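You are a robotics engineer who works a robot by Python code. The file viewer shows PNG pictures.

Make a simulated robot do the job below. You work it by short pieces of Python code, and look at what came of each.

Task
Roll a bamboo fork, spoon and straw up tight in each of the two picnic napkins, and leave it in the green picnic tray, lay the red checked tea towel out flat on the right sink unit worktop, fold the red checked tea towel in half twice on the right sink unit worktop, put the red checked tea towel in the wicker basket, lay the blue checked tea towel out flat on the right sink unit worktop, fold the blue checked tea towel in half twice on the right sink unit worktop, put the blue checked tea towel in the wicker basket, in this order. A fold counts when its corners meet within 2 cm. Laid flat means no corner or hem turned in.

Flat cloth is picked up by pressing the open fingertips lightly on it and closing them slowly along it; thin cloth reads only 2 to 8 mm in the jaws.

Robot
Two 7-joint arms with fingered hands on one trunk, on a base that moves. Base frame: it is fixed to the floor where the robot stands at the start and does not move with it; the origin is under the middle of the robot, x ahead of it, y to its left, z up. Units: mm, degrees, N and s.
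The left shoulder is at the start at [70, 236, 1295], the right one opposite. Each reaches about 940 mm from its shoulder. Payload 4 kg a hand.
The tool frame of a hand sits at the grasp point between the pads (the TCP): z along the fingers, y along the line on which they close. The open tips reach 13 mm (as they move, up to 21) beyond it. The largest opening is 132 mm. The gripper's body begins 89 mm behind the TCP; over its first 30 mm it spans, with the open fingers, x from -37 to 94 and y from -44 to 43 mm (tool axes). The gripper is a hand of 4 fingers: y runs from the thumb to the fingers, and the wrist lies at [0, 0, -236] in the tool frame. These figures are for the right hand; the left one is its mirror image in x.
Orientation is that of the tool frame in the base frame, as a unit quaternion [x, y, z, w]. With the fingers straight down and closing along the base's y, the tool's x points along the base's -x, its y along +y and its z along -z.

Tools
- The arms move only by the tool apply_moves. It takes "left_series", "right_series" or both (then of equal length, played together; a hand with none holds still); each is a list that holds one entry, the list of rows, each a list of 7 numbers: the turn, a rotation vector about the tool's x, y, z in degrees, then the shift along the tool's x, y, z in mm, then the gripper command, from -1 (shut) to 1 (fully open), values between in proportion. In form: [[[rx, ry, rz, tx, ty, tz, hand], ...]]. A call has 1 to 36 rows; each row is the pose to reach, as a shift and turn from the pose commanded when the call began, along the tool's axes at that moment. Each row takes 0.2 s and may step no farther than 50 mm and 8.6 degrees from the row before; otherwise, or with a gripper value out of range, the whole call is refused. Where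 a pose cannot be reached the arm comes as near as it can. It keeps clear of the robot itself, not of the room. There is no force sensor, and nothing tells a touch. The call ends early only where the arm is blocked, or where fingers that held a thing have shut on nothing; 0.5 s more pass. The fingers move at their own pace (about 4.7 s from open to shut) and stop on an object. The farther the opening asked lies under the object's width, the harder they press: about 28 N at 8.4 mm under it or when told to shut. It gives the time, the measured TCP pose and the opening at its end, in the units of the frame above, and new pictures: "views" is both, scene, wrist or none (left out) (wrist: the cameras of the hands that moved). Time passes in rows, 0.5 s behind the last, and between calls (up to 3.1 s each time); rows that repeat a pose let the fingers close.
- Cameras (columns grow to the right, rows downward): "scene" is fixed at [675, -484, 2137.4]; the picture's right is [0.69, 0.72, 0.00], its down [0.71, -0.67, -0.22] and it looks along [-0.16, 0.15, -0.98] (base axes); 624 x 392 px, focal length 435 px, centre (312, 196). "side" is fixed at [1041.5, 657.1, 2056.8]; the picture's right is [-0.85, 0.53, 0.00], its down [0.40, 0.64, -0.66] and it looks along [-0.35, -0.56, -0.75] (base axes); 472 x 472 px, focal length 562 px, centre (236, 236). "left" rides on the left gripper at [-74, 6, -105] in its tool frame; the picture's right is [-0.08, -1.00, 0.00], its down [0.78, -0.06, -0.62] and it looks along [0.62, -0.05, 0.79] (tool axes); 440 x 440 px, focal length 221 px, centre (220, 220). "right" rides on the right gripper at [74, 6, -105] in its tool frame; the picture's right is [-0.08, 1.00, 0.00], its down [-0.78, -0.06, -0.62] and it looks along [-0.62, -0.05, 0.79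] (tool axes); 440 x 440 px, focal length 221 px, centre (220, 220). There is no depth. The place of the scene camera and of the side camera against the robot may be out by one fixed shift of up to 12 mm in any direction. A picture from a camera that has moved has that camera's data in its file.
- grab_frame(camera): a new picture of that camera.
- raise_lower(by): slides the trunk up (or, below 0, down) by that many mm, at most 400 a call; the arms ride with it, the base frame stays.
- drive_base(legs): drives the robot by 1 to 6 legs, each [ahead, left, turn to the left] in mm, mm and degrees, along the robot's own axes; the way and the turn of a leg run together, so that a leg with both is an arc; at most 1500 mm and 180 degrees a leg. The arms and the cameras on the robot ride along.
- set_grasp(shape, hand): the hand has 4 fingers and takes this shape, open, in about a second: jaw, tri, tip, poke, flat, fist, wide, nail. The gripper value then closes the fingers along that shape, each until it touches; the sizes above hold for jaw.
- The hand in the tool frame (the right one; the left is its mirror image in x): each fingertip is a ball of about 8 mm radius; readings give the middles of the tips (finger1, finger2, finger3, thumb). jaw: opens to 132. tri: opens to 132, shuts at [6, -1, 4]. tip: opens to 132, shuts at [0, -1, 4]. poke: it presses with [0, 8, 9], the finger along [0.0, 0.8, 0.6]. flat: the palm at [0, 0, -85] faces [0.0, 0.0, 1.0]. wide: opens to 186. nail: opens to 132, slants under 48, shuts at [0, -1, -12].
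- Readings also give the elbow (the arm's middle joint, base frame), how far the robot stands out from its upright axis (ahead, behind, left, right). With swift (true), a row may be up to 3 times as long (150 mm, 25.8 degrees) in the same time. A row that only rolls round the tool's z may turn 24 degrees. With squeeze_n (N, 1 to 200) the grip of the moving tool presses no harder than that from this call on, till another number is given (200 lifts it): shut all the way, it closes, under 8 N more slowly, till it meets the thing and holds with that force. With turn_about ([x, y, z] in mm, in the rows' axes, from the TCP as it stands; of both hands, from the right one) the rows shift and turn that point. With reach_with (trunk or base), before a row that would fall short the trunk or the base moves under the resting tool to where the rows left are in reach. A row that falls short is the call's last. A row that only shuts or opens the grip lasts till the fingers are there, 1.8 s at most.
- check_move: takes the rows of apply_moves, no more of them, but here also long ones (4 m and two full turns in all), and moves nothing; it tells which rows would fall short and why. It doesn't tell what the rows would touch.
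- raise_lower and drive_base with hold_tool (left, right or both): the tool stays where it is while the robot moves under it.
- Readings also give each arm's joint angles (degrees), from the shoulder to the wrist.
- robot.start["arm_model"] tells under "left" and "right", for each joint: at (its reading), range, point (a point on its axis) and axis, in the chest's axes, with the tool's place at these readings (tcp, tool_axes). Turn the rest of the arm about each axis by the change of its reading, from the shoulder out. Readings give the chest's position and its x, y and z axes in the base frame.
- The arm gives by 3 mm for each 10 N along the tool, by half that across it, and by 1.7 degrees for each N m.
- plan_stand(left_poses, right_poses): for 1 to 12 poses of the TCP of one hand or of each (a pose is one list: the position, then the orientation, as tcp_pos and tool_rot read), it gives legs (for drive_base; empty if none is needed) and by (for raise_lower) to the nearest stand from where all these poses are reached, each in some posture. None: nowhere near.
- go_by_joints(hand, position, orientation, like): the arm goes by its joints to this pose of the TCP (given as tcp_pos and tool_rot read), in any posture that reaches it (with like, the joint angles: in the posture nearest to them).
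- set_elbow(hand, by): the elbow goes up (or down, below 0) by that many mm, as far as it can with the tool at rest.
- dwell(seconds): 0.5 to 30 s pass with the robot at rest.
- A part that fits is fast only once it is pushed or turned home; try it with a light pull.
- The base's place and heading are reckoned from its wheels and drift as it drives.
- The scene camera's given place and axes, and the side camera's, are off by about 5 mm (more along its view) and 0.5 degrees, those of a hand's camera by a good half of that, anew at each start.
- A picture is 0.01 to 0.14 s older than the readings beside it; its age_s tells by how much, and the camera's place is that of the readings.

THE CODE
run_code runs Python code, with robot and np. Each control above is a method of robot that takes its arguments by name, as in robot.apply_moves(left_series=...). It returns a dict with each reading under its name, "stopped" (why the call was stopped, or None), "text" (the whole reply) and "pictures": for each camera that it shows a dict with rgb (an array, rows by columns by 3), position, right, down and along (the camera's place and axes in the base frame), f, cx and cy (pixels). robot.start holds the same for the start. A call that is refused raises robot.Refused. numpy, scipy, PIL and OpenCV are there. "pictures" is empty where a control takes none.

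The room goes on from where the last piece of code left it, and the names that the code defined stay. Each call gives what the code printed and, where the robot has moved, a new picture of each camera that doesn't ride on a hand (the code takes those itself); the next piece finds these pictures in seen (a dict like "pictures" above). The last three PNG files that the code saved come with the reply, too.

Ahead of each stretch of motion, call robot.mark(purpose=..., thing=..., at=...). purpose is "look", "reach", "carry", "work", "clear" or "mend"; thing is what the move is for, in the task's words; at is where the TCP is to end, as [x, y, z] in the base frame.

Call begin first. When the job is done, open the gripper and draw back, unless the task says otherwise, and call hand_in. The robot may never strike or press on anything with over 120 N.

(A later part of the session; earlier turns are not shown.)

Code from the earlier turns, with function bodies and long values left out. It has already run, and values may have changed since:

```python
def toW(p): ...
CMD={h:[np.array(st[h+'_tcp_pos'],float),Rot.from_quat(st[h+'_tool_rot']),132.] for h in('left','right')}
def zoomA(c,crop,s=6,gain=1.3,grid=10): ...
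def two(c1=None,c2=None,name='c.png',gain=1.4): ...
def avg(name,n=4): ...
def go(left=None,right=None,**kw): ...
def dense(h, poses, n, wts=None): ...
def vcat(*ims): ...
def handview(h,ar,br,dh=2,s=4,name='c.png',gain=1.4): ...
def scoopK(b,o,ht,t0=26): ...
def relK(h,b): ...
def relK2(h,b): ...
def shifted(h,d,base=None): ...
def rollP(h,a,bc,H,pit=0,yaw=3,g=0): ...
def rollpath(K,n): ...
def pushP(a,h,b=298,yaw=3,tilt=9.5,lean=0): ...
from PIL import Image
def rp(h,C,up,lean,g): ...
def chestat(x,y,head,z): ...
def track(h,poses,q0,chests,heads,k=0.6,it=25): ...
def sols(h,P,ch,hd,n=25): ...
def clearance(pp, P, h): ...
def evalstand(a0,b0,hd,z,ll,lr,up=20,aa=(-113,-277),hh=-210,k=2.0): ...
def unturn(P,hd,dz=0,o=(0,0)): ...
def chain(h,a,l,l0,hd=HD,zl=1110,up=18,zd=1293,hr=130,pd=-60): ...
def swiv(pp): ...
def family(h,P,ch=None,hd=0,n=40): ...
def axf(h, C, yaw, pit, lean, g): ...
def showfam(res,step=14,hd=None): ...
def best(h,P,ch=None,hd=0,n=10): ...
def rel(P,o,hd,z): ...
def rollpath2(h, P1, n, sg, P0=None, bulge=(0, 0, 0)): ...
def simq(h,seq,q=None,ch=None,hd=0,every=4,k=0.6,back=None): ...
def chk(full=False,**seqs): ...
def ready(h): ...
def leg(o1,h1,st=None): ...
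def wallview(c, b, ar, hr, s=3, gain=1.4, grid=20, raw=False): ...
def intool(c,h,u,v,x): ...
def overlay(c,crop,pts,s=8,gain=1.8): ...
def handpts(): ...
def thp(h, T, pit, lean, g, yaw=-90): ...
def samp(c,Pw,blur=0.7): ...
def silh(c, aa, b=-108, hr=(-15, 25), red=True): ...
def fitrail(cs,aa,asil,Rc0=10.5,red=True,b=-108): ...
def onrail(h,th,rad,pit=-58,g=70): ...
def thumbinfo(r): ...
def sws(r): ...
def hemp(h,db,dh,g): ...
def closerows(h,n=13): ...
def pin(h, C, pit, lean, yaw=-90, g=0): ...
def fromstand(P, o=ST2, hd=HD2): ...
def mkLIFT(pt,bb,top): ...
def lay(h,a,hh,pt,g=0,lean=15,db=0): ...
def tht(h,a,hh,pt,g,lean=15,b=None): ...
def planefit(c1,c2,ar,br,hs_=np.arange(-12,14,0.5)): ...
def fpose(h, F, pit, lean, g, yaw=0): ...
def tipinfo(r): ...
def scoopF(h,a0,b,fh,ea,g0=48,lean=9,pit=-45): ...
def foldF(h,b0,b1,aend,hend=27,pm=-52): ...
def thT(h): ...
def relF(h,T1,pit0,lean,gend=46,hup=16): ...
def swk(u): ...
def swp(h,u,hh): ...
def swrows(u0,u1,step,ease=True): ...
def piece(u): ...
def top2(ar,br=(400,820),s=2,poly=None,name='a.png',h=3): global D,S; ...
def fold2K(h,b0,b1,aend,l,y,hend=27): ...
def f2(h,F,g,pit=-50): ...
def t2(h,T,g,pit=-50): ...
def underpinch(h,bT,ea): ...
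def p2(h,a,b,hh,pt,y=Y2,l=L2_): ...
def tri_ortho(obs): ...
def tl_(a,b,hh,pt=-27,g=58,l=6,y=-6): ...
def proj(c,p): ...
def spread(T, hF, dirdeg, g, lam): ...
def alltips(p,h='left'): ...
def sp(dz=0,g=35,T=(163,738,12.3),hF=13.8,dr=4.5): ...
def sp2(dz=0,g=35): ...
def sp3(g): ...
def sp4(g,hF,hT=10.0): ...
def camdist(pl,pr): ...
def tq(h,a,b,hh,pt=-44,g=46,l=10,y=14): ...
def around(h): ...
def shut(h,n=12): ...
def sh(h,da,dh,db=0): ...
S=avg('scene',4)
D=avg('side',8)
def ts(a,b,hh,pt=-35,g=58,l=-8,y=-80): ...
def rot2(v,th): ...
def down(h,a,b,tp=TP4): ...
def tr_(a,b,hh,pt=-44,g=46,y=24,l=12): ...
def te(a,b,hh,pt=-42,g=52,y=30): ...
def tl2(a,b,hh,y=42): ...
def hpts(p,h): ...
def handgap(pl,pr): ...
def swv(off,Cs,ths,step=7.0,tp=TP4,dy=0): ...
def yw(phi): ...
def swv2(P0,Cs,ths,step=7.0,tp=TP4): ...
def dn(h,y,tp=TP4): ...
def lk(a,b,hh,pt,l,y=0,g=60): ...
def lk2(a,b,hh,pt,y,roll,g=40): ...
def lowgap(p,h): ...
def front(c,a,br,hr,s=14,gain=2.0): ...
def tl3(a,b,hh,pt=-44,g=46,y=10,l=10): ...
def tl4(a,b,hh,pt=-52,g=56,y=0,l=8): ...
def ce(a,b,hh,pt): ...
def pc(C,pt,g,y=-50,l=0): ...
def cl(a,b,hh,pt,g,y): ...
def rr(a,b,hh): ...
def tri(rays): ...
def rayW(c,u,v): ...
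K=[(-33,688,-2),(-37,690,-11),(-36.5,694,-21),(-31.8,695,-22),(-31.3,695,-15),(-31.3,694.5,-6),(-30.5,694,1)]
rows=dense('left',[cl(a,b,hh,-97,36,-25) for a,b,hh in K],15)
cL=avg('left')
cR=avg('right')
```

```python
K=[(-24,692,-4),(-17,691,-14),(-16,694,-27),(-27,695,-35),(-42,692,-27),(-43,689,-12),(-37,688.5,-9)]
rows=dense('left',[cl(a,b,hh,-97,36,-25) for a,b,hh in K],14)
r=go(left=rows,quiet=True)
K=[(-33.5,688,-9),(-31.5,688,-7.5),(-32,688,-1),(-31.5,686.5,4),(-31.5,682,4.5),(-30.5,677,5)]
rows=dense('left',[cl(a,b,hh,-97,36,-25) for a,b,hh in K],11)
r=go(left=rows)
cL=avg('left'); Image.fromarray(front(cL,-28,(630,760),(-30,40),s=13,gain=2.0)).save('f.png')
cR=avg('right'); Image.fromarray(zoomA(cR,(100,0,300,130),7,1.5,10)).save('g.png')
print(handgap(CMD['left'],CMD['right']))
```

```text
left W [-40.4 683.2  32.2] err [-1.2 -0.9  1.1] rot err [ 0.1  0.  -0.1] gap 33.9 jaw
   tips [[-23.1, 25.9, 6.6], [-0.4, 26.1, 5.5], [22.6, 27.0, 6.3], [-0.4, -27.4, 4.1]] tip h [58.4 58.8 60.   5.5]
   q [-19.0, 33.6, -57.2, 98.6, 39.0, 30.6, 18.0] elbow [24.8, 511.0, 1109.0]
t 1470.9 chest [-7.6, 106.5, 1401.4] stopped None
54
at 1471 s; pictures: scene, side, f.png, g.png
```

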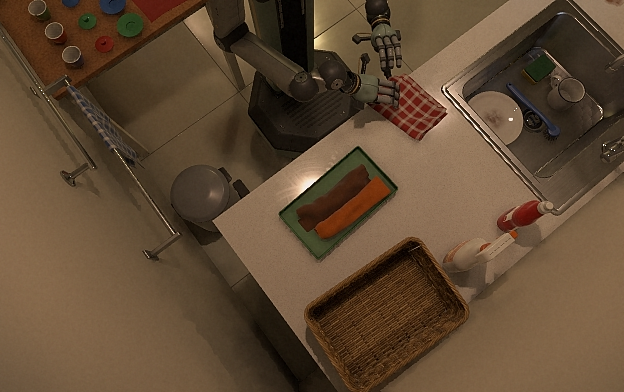

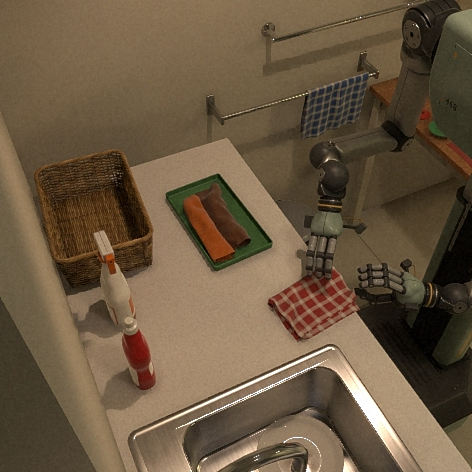

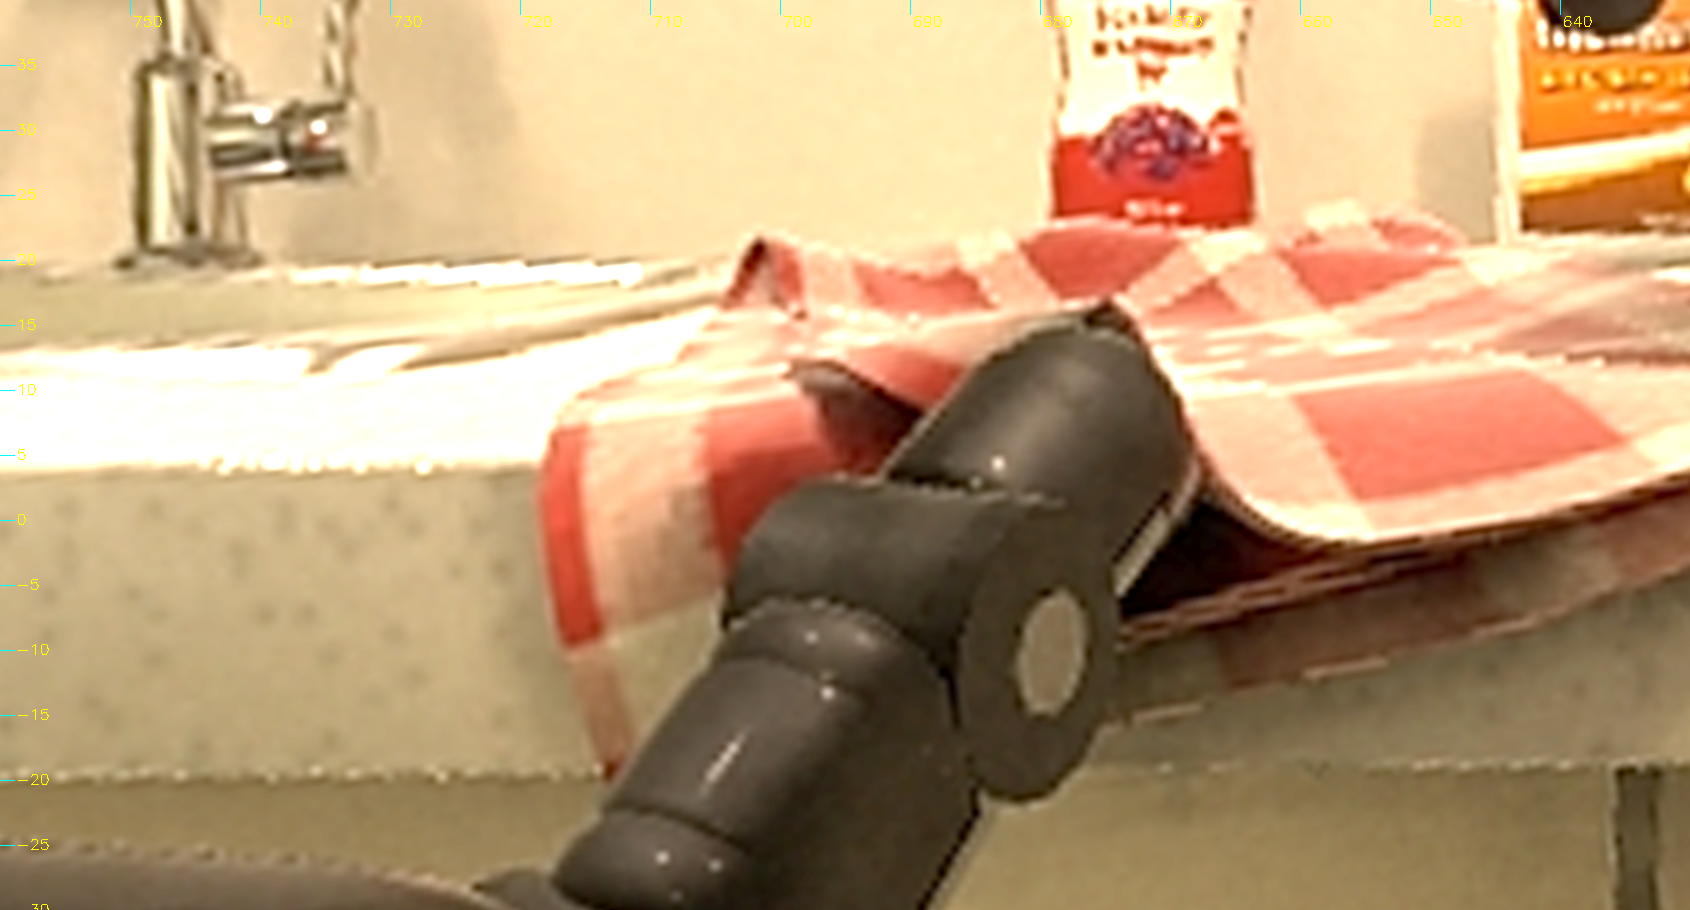

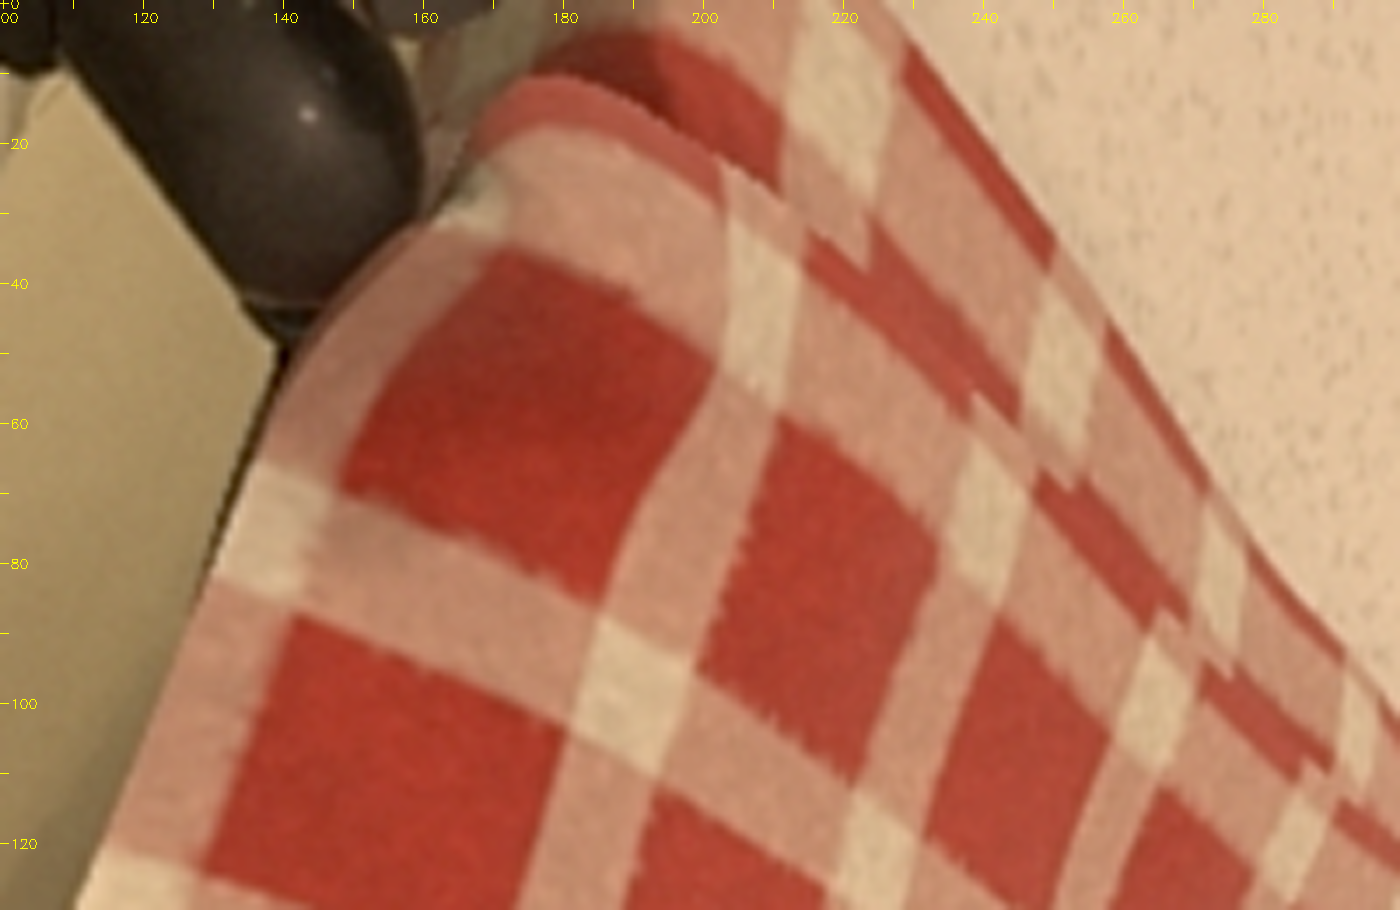

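```python
K=[(-31,684,6),(-30.5,691,8),(-30,697,9),(-29.5,702,9)]
rows=dense('left',[cl(a,b,hh,-97,36,-25) for a,b,hh in K],9)
r=go(left=rows)
cL=avg('left'); Image.fromarray(front(cL,-28,(640,770),(-30,40),s=13,gain=2.0)).save('f.png')
cR=avg('right'); Image.fromarray(zoomA(cR,(100,0,300,130),7,1.5,10)).save('g.png')
top2((-70,60),(620,780),5.5,None,'a.png',8)
```

```text
left W [-39.4 709.1  35.6] err [-1.2  0.   0.5] rot err [ 0.   0.  -0.3] gap 33.9 jaw
   tips [[-23.1, 25.9, 6.6], [-0.4, 26.1, 5.5], [22.6, 27.0, 6.3], [-0.4, -27.4, 4.1]] tip h [61.9 62.2 63.3  8.9]
   q [-20.2, 36.7, -55.5, 99.9, 39.3, 31.3, 20.4] elbow [25.0, 528.1, 1119.9]
t 1473.2 chest [-7.5, 106.7, 1401.4] stopped None
at 1473 s; pictures: scene, side, f.png, g.png, a.png
```

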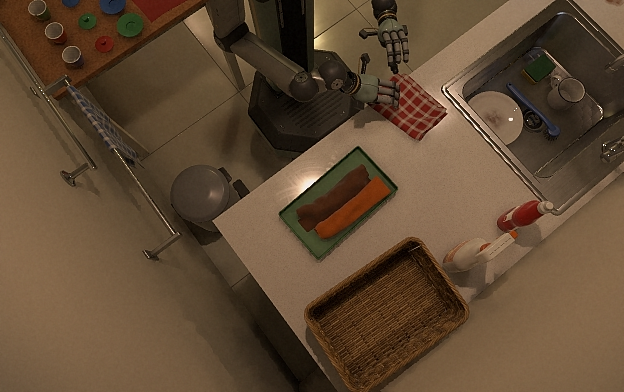

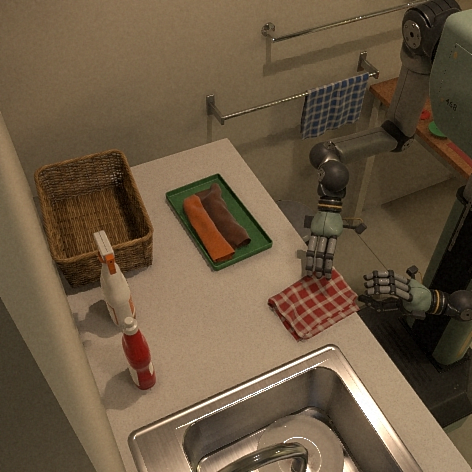

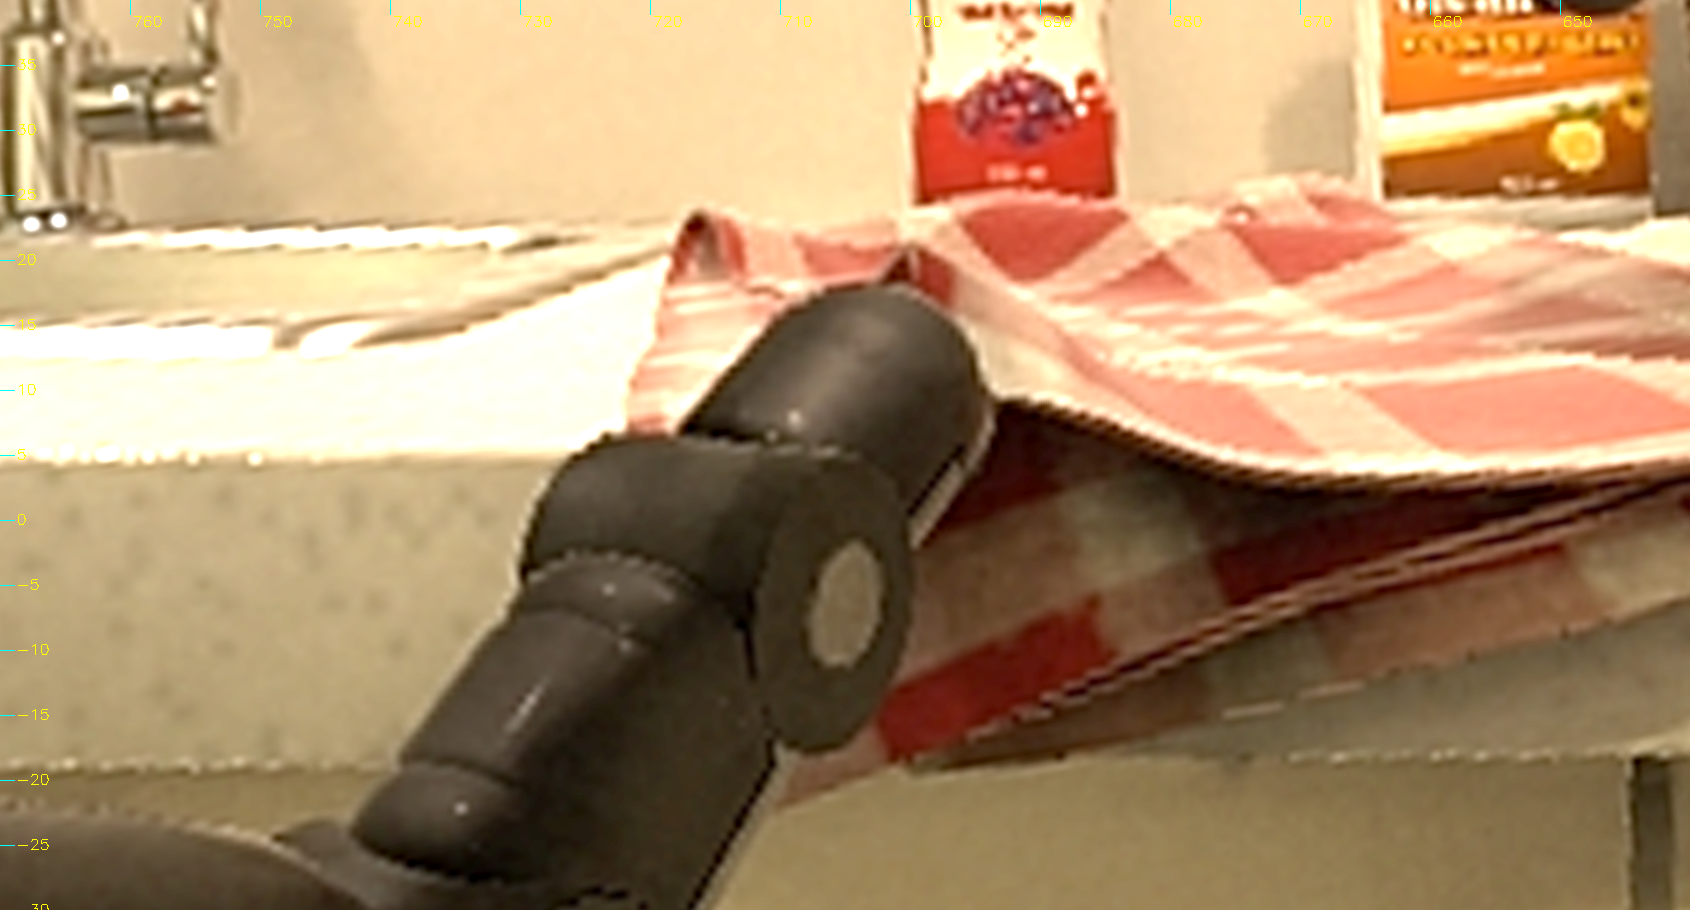

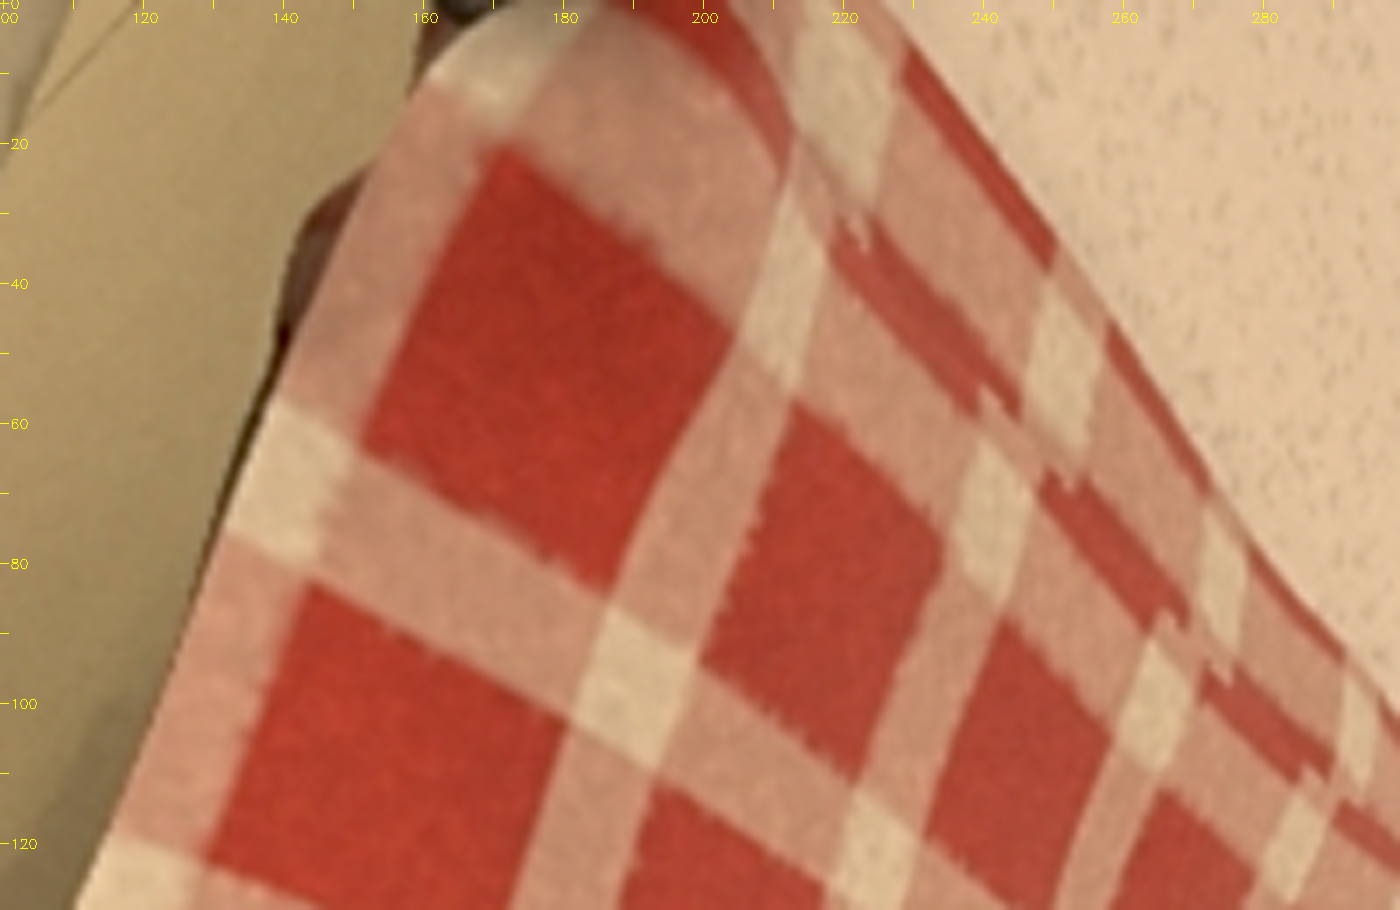

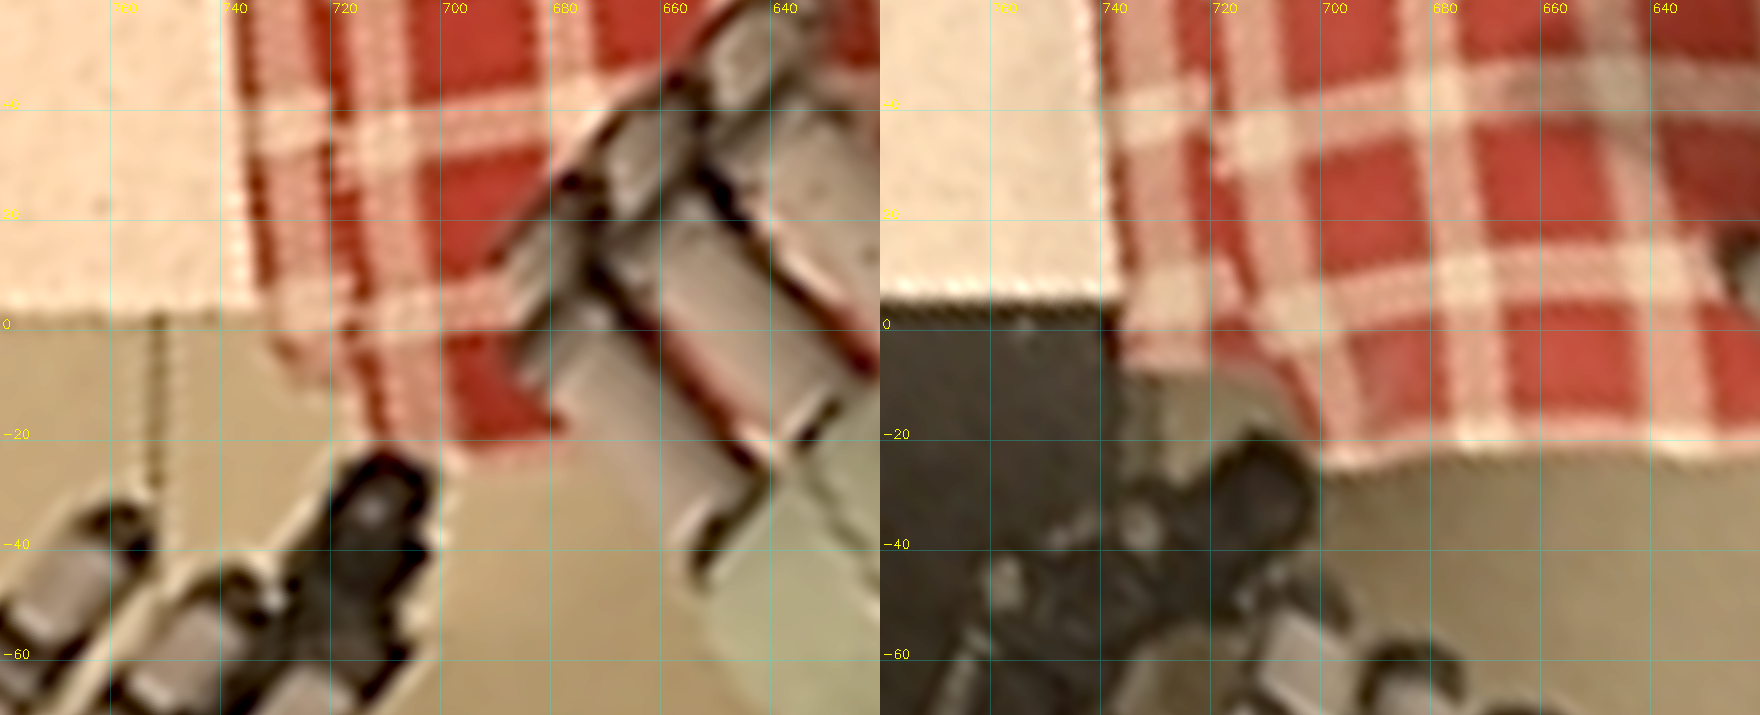

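```python
K=[(-32,705,11),(-35,708,12),(-39,711,10),(-46,716,4)]
rows=dense('left',[cl(a,b,hh,-97,36,-25) for a,b,hh in K],8)
r=go(left=rows)
cL=avg('left'); Image.fromarray(front(cL,-28,(640,770),(-30,40),s=13,gain=2.0)).save('f.png')
cR=avg('right'); Image.fromarray(zoomA(cR,(100,0,300,130),7,1.5,10)).save('g.png')
top2((-70,60),(620,780),5.5,None,'a.png',0)
```

```text
left W [-55.4 722.9  31. ] err [-0.7 -0.2  0.9] rot err [ 0.1  0.  -0.1] gap 33.9 jaw
   tips [[-23.1, 25.9, 6.6], [-0.4, 26.1, 5.5], [22.6, 27.0, 6.3], [-0.4, -27.4, 4.1]] tip h [57.2 57.6 58.8  4.3]
   q [-22.4, 37.9, -54.9, 99.5, 40.6, 33.7, 21.3] elbow [17.1, 535.0, 1127.1]
t 1475.1 chest [-7.7, 106.7, 1401.4] stopped None
at 1475 s; pictures: scene, side, f.png, g.png, a.png
```

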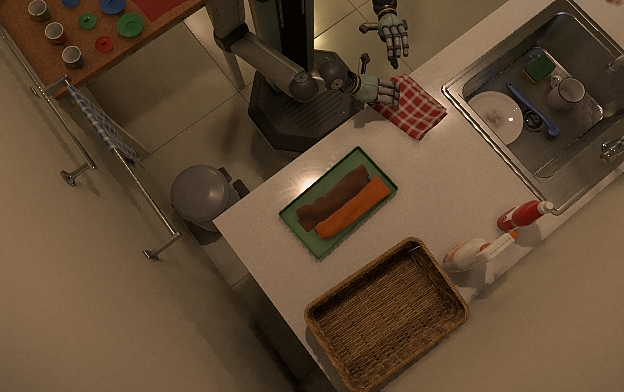

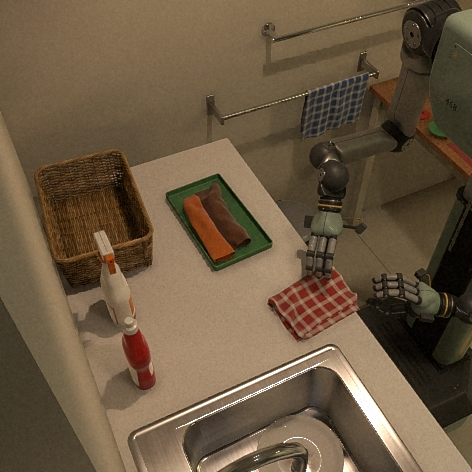

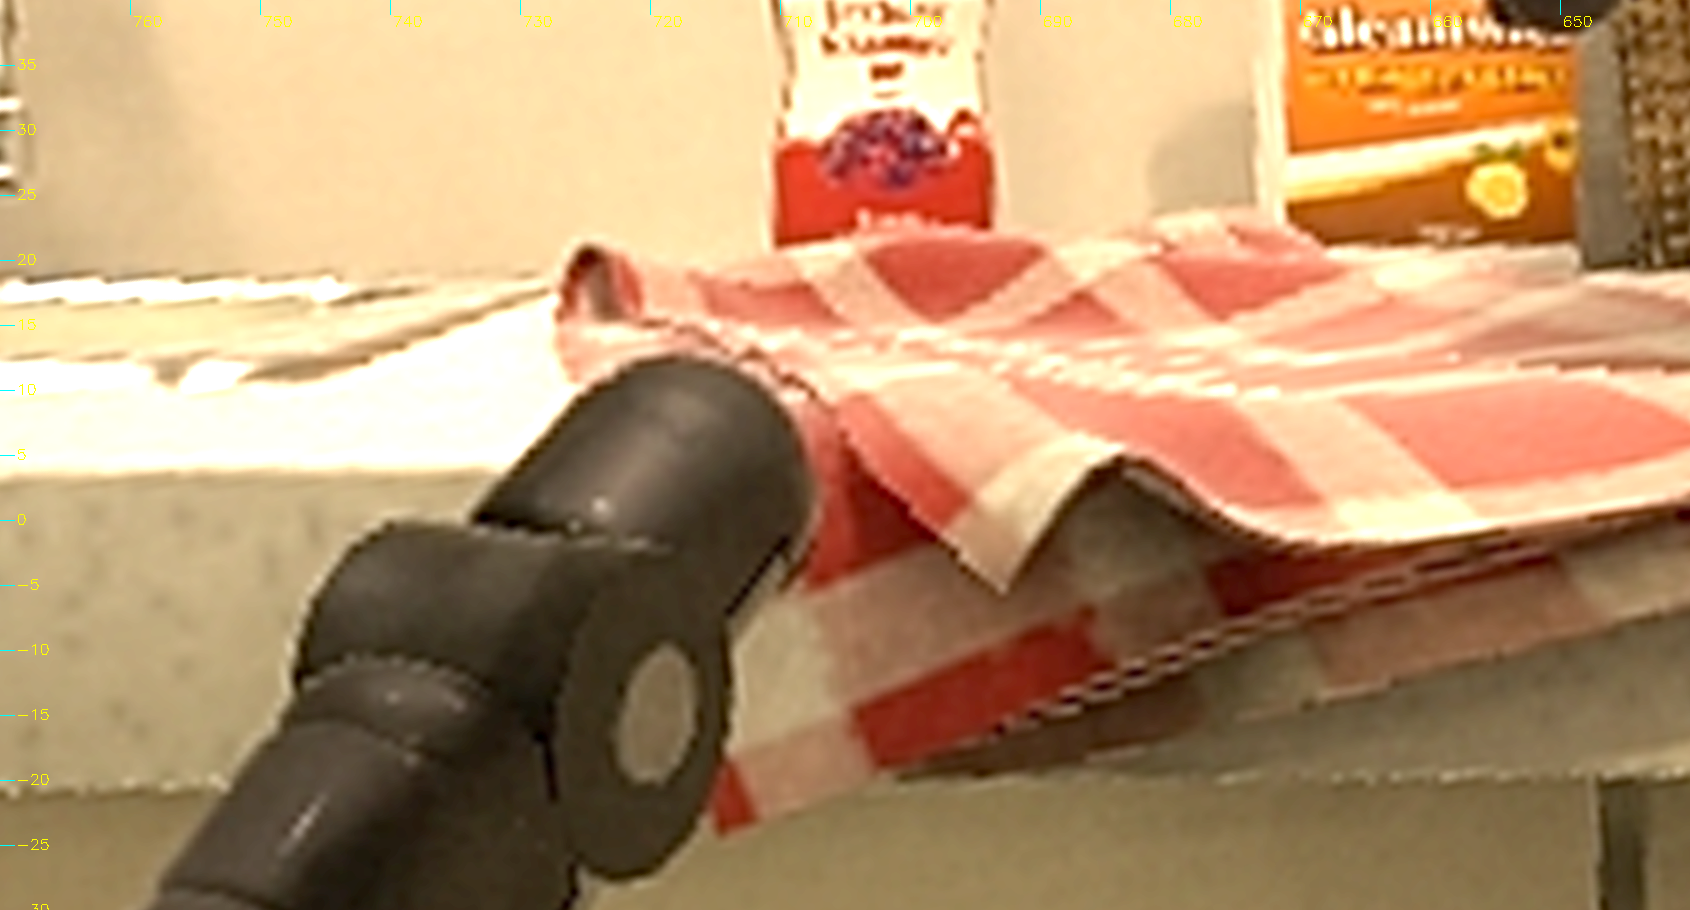

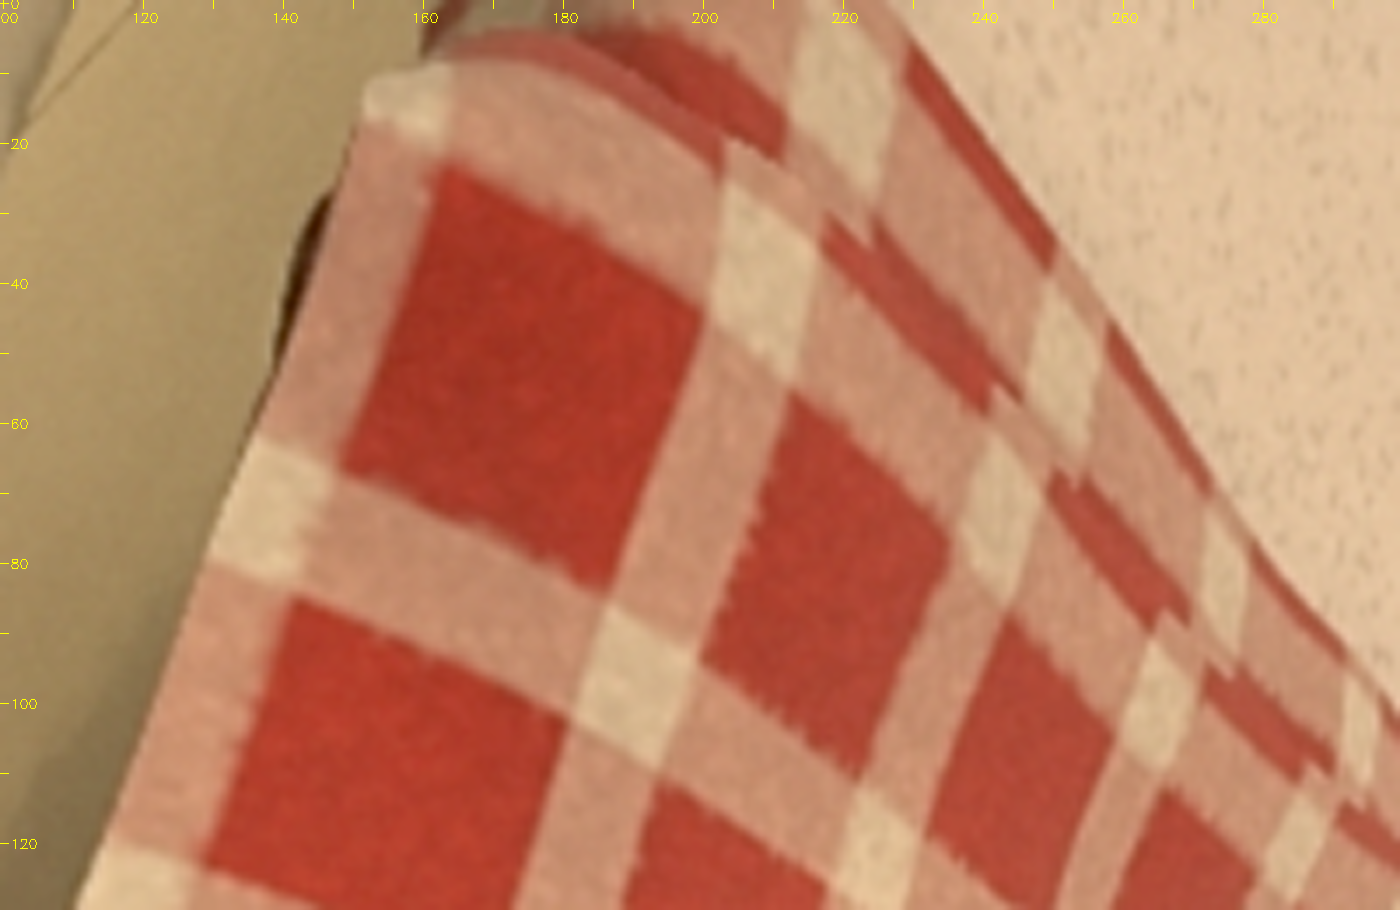

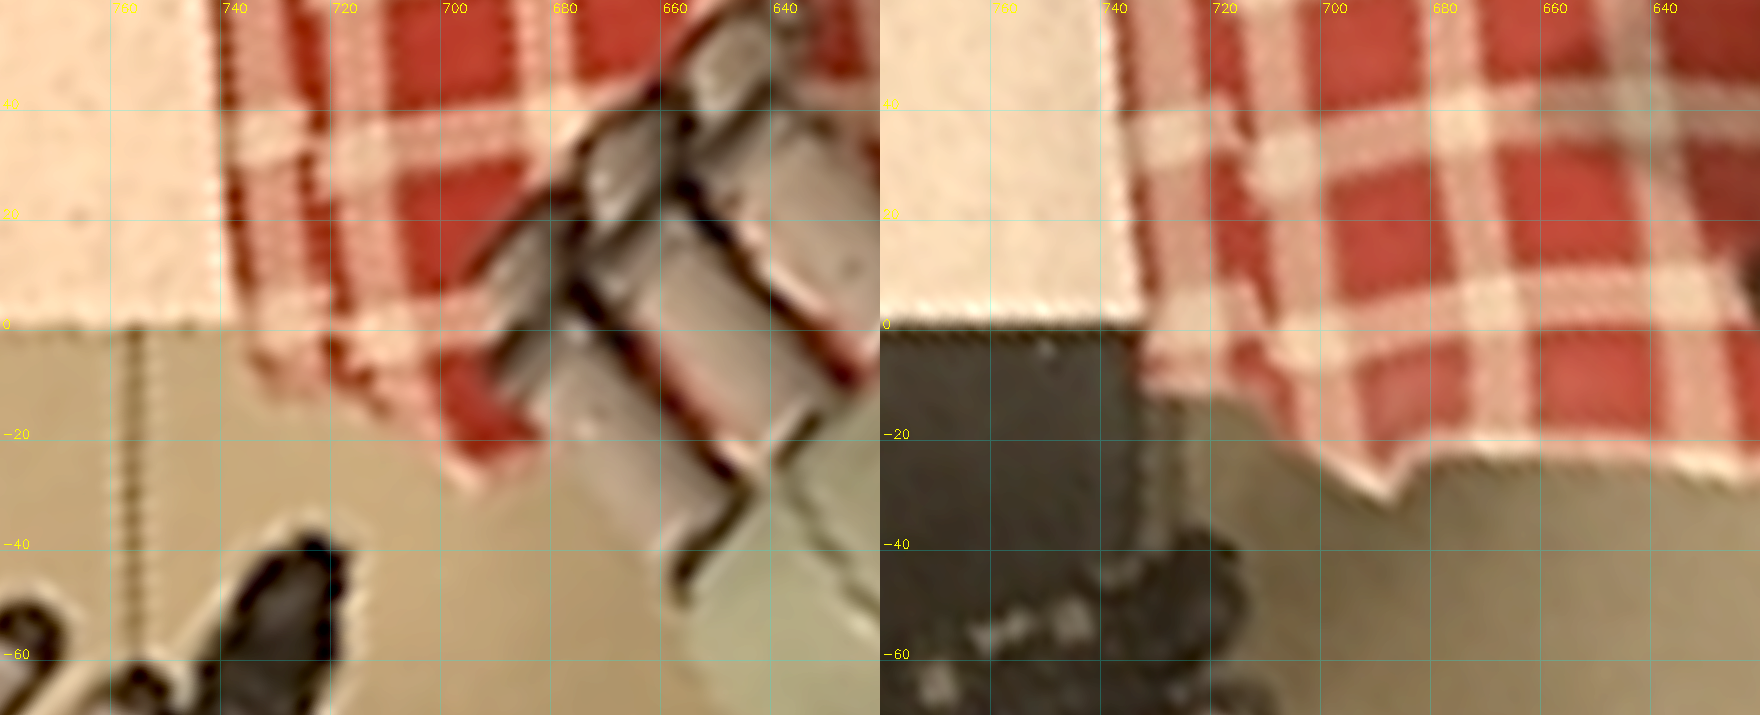

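```python
for y in(-35,-25,-10,0,10):
    for pt,g in((-40,56),(-50,50),(-30,70)):
        p=cl(-33,694,-20,pt,g,y); print(y,pt,g,handgap(p,CMD['right']),alltips(p)[:3],chk(left=[p])[:40])
oL=toW(cL['position']); print('tip',tri([(oL,(-28,693,-5.5)),rayW(cR,152,11)]).round(1), tri([(oL,(-28,693,-5.5)),(toW(S['position']),(-29,695-6,0))]).round(1), tri([(oL,(-28,693,-5.5)),(toW(D['position']),(-32,688+5,0))]).round(1))
```

```text
-35 -40 56 12 [[-2.7, 646.8, 27.4], [11.7, 664.6, 25.6], [26.1, 682.5, 23.8]] OK
-35 -50 50 30 [[-13.5, 654.3, 31.8], [1.2, 672.0, 30.3], [15.8, 689.7, 28.7]] OK
-35 -30 70 -6 [[13.5, 635.5, 24.0], [27.6, 653.5, 21.9], [41.7, 671.6, 19.9]] OK
-25 -40 56 6 [[5.6, 653.2, 27.4], [16.7, 673.3, 25.6], [27.8, 693.4, 23.8]] OK
-25 -50 50 25 [[-6.3, 658.8, 31.8], [5.1, 678.7, 30.3], [16.4, 698.7, 28.7]] OK
-25 -30 70 -17 [[23.5, 644.9, 24.0], [34.3, 665.1, 21.9], [45.0, 685.3, 19.9]] OK
-10 -40 56 7 [[15.7, 665.3, 27.4], [21.2, 687.5, 25.6], [26.7, 709.8, 23.8]] OK
-10 -50 50 22 [[2.8, 667.6, 31.8], [8.6, 689.8, 30.3], [14.4, 712.0, 28.7]] OK
-10 -30 70 -5 [[35.2, 661.9, 24.0], [40.3, 684.2, 21.9], [45.5, 706.5, 19.9]] OK
0 -40 56 0 [[20.6, 674.6, 27.4], [22.1, 697.5, 25.6], [23.7, 720.4, 23.8]] OK
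0 -50 50 18 [[7.4, 674.6, 31.8], [9.3, 697.5, 30.3], [11.1, 720.4, 28.7]] OK
0 -30 70 -7 [[40.3, 674.6, 24.0], [41.5, 697.5, 21.9], [42.7, 720.4, 19.9]] OK
10 -40 56 -7 [[23.7, 684.7, 27.4], [21.3, 707.5, 25.6], [18.8, 730.2, 23.8]] OK
10 -50 50 7 [[10.8, 682.4, 31.8], [8.6, 705.2, 30.3], [6.5, 728.1, 28.7]] OK
10 -30 70 -4 [[43.1, 688.1, 24.0], [40.4, 710.8, 21.9], [37.6, 733.6, 19.9]] OK
tip [-26.  693.3  -5.4] [-30.5 692.5  -5.4] [-33.7 692.5  -3.8]
at 1475 s; pictures: scene, side
```

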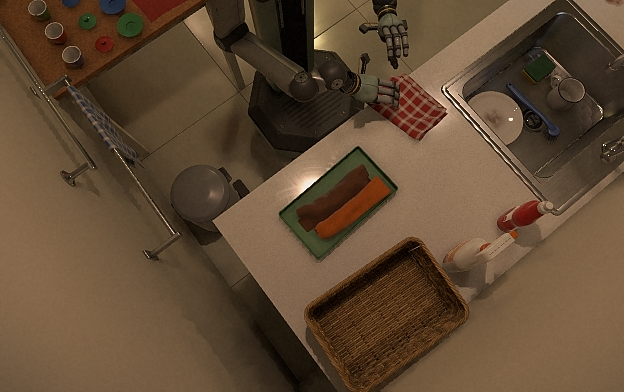

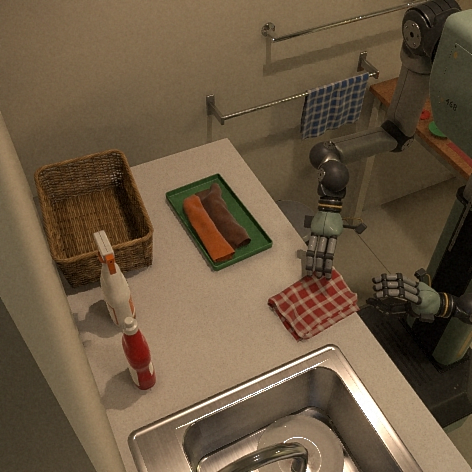

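```python
res=[]
Ls=lambda y:[cl(-33,694,-20,-40,56,y),cl(-30,692,6,-45,40,y),cl(-26,692,4,-15,0,y),cl(-26,692,10,-80,10,y)]
for yl in(-25,-35,-45):
  for yr in(38,30,22,14,50):
    for pr in(-30,-44,-60,-75):
      for gr in(20,46):
        for lr in (12,30):
          R_=tq('right',16,598,12,pr,gr,lr,yr)
          if min(t[2] for t in alltips(R_,'right')[:3])<24: continue
          res.append((min(handgap(p,R_) for p in Ls(yl)),yl,yr,pr,gr,lr))
res.sort(reverse=True); print(res[:25])
print([x for x in res if x[1]==-25][:8]); print([x for x in res if x[1]==-35][:8])
```

```text
[(33, -35, 14, -30, 46, 30), (30, -35, 22, -30, 46, 30), (30, -45, 14, -30, 46, 30), (27, -45, 14, -44, 46, 30), (26, -25, 22, -30, 46, 30), (25, -25, 14, -30, 46, 30), (24, -45, 14, -60, 46, 30), (23, -35, 30, -30, 46, 30), (23, -35, 22, -44, 46, 30), (23, -45, 22, -30, 46, 30), (22, -45, 22, -44, 46, 30), (22, -45, 14, -44, 20, 30), (21, -25, 50, -75, 20, 30), (21, -35, 14, -44, 46, 30), (20, -45, 22, -60, 46, 30), (19, -25, 50, -75, 46, 30), (19, -25, 30, -30, 46, 30), (19, -25, 22, -44, 46, 30), (19, -35, 14, -60, 46, 30), (18, -25, 38, -75, 20, 30), (18, -45, 22, -44, 20, 30), (17, -35, 38, -30, 46, 30), (17, -35, 30, -44, 46, 30), (17, -35, 14, -44, 20, 30), (17, -45, 30, -44, 46, 30)]
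[(26, -25, 22, -30, 46, 30), (25, -25, 14, -30, 46, 30), (21, -25, 50, -75, 20, 30), (19, -25, 50, -75, 46, 30), (19, -25, 30, -30, 46, 30), (19, -25, 22, -44, 46, 30), (18, -25, 38, -75, 20, 30), (16, -25, 38, -75, 46, 30)]
[(33, -35, 14, -30, 46, 30), (30, -35, 22, -30, 46, 30), (23, -35, 30, -30, 46, 30), (23, -35, 22, -44, 46, 30), (21, -35, 14, -44, 46, 30), (19, -35, 14, -60, 46, 30), (17, -35, 38, -30, 46, 30), (17, -35, 30, -44, 46, 30)]
at 1475 s; pictures: none, as the robot has not moved
```

```python
def r2(a,b,hh): return tq('right',a,b,hh,-33,46,28,26)
Rr_=dense('right',[rr(16,598,19),r2(16,598,19),r2(16,598,12)],12,wts=[2,7,2.5])
Ll_=dense('left',[cl(-52,712,-6,-80,46,-29),cl(-47,702,-19,-55,56,-33),cl(-40,697,-20,-42,56,-35)],12)
print([handgap(a,b) for a,b in zip(Ll_,Rr_)],[round(min(t[2] for t in alltips(p)[:3])) for p in Ll_],alltips(Rr_[-1],'right'))
r=go(left=Ll_,right=Rr_)
cL=avg('left'); cR=avg('right'); two(cR,cL)
top2((-70,60),(620,780),5.5,None,'a.png',-5)
```

```text
[87, 86, 84, 82, 79, 76, 70, 64, 58, 51, 42, 34] [57, 57, 56, 55, 53, 50, 47, 42, 38, 33, 29, 26] [[50.3, 637.8, 55.2], [64.5, 622.2, 46.1], [78.7, 606.5, 37.1], [16.0, 598.0, 12.0]]
left W [-22.5 685.8   8. ] err [-1.5 -0.5  0.8] rot err [ 0.  -0.2 -0.1] gap 53.9 jaw
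   tips [[-22.6, 35.1, 6.0], [-0.4, 34.8, 6.1], [22.7, 34.4, 5.7], [-0.2, -36.8, 3.9]] tip h [ 28.9  26.8  24.9 -19.5]
   q [0.0, 48.5, -51.9, 127.3, -11.7, -45.0, 47.4] elbow [134.8, 571.9, 1152.9]
right W [ 40.2 608.9  34.6] err [0.2 1.3 1.7] rot err [-0.   0.  -0.2] gap 44.7 jaw
   tips [[22.7, 30.5, 5.6], [1.4, 32.2, 4.6], [-23.0, 32.1, 6.4], [-0.6, -29.9, 3.0]] tip h [56.  49.3 38.4 15.8]
   q [8.1, 21.2, -20.2, 109.7, -74.3, -36.1, 73.3] elbow [95.0, -259.0, 1081.1]
t 1478.0 chest [-6.6, 106.3, 1400.8] stopped None
at 1478 s; pictures: scene, side, c.png, a.png
```

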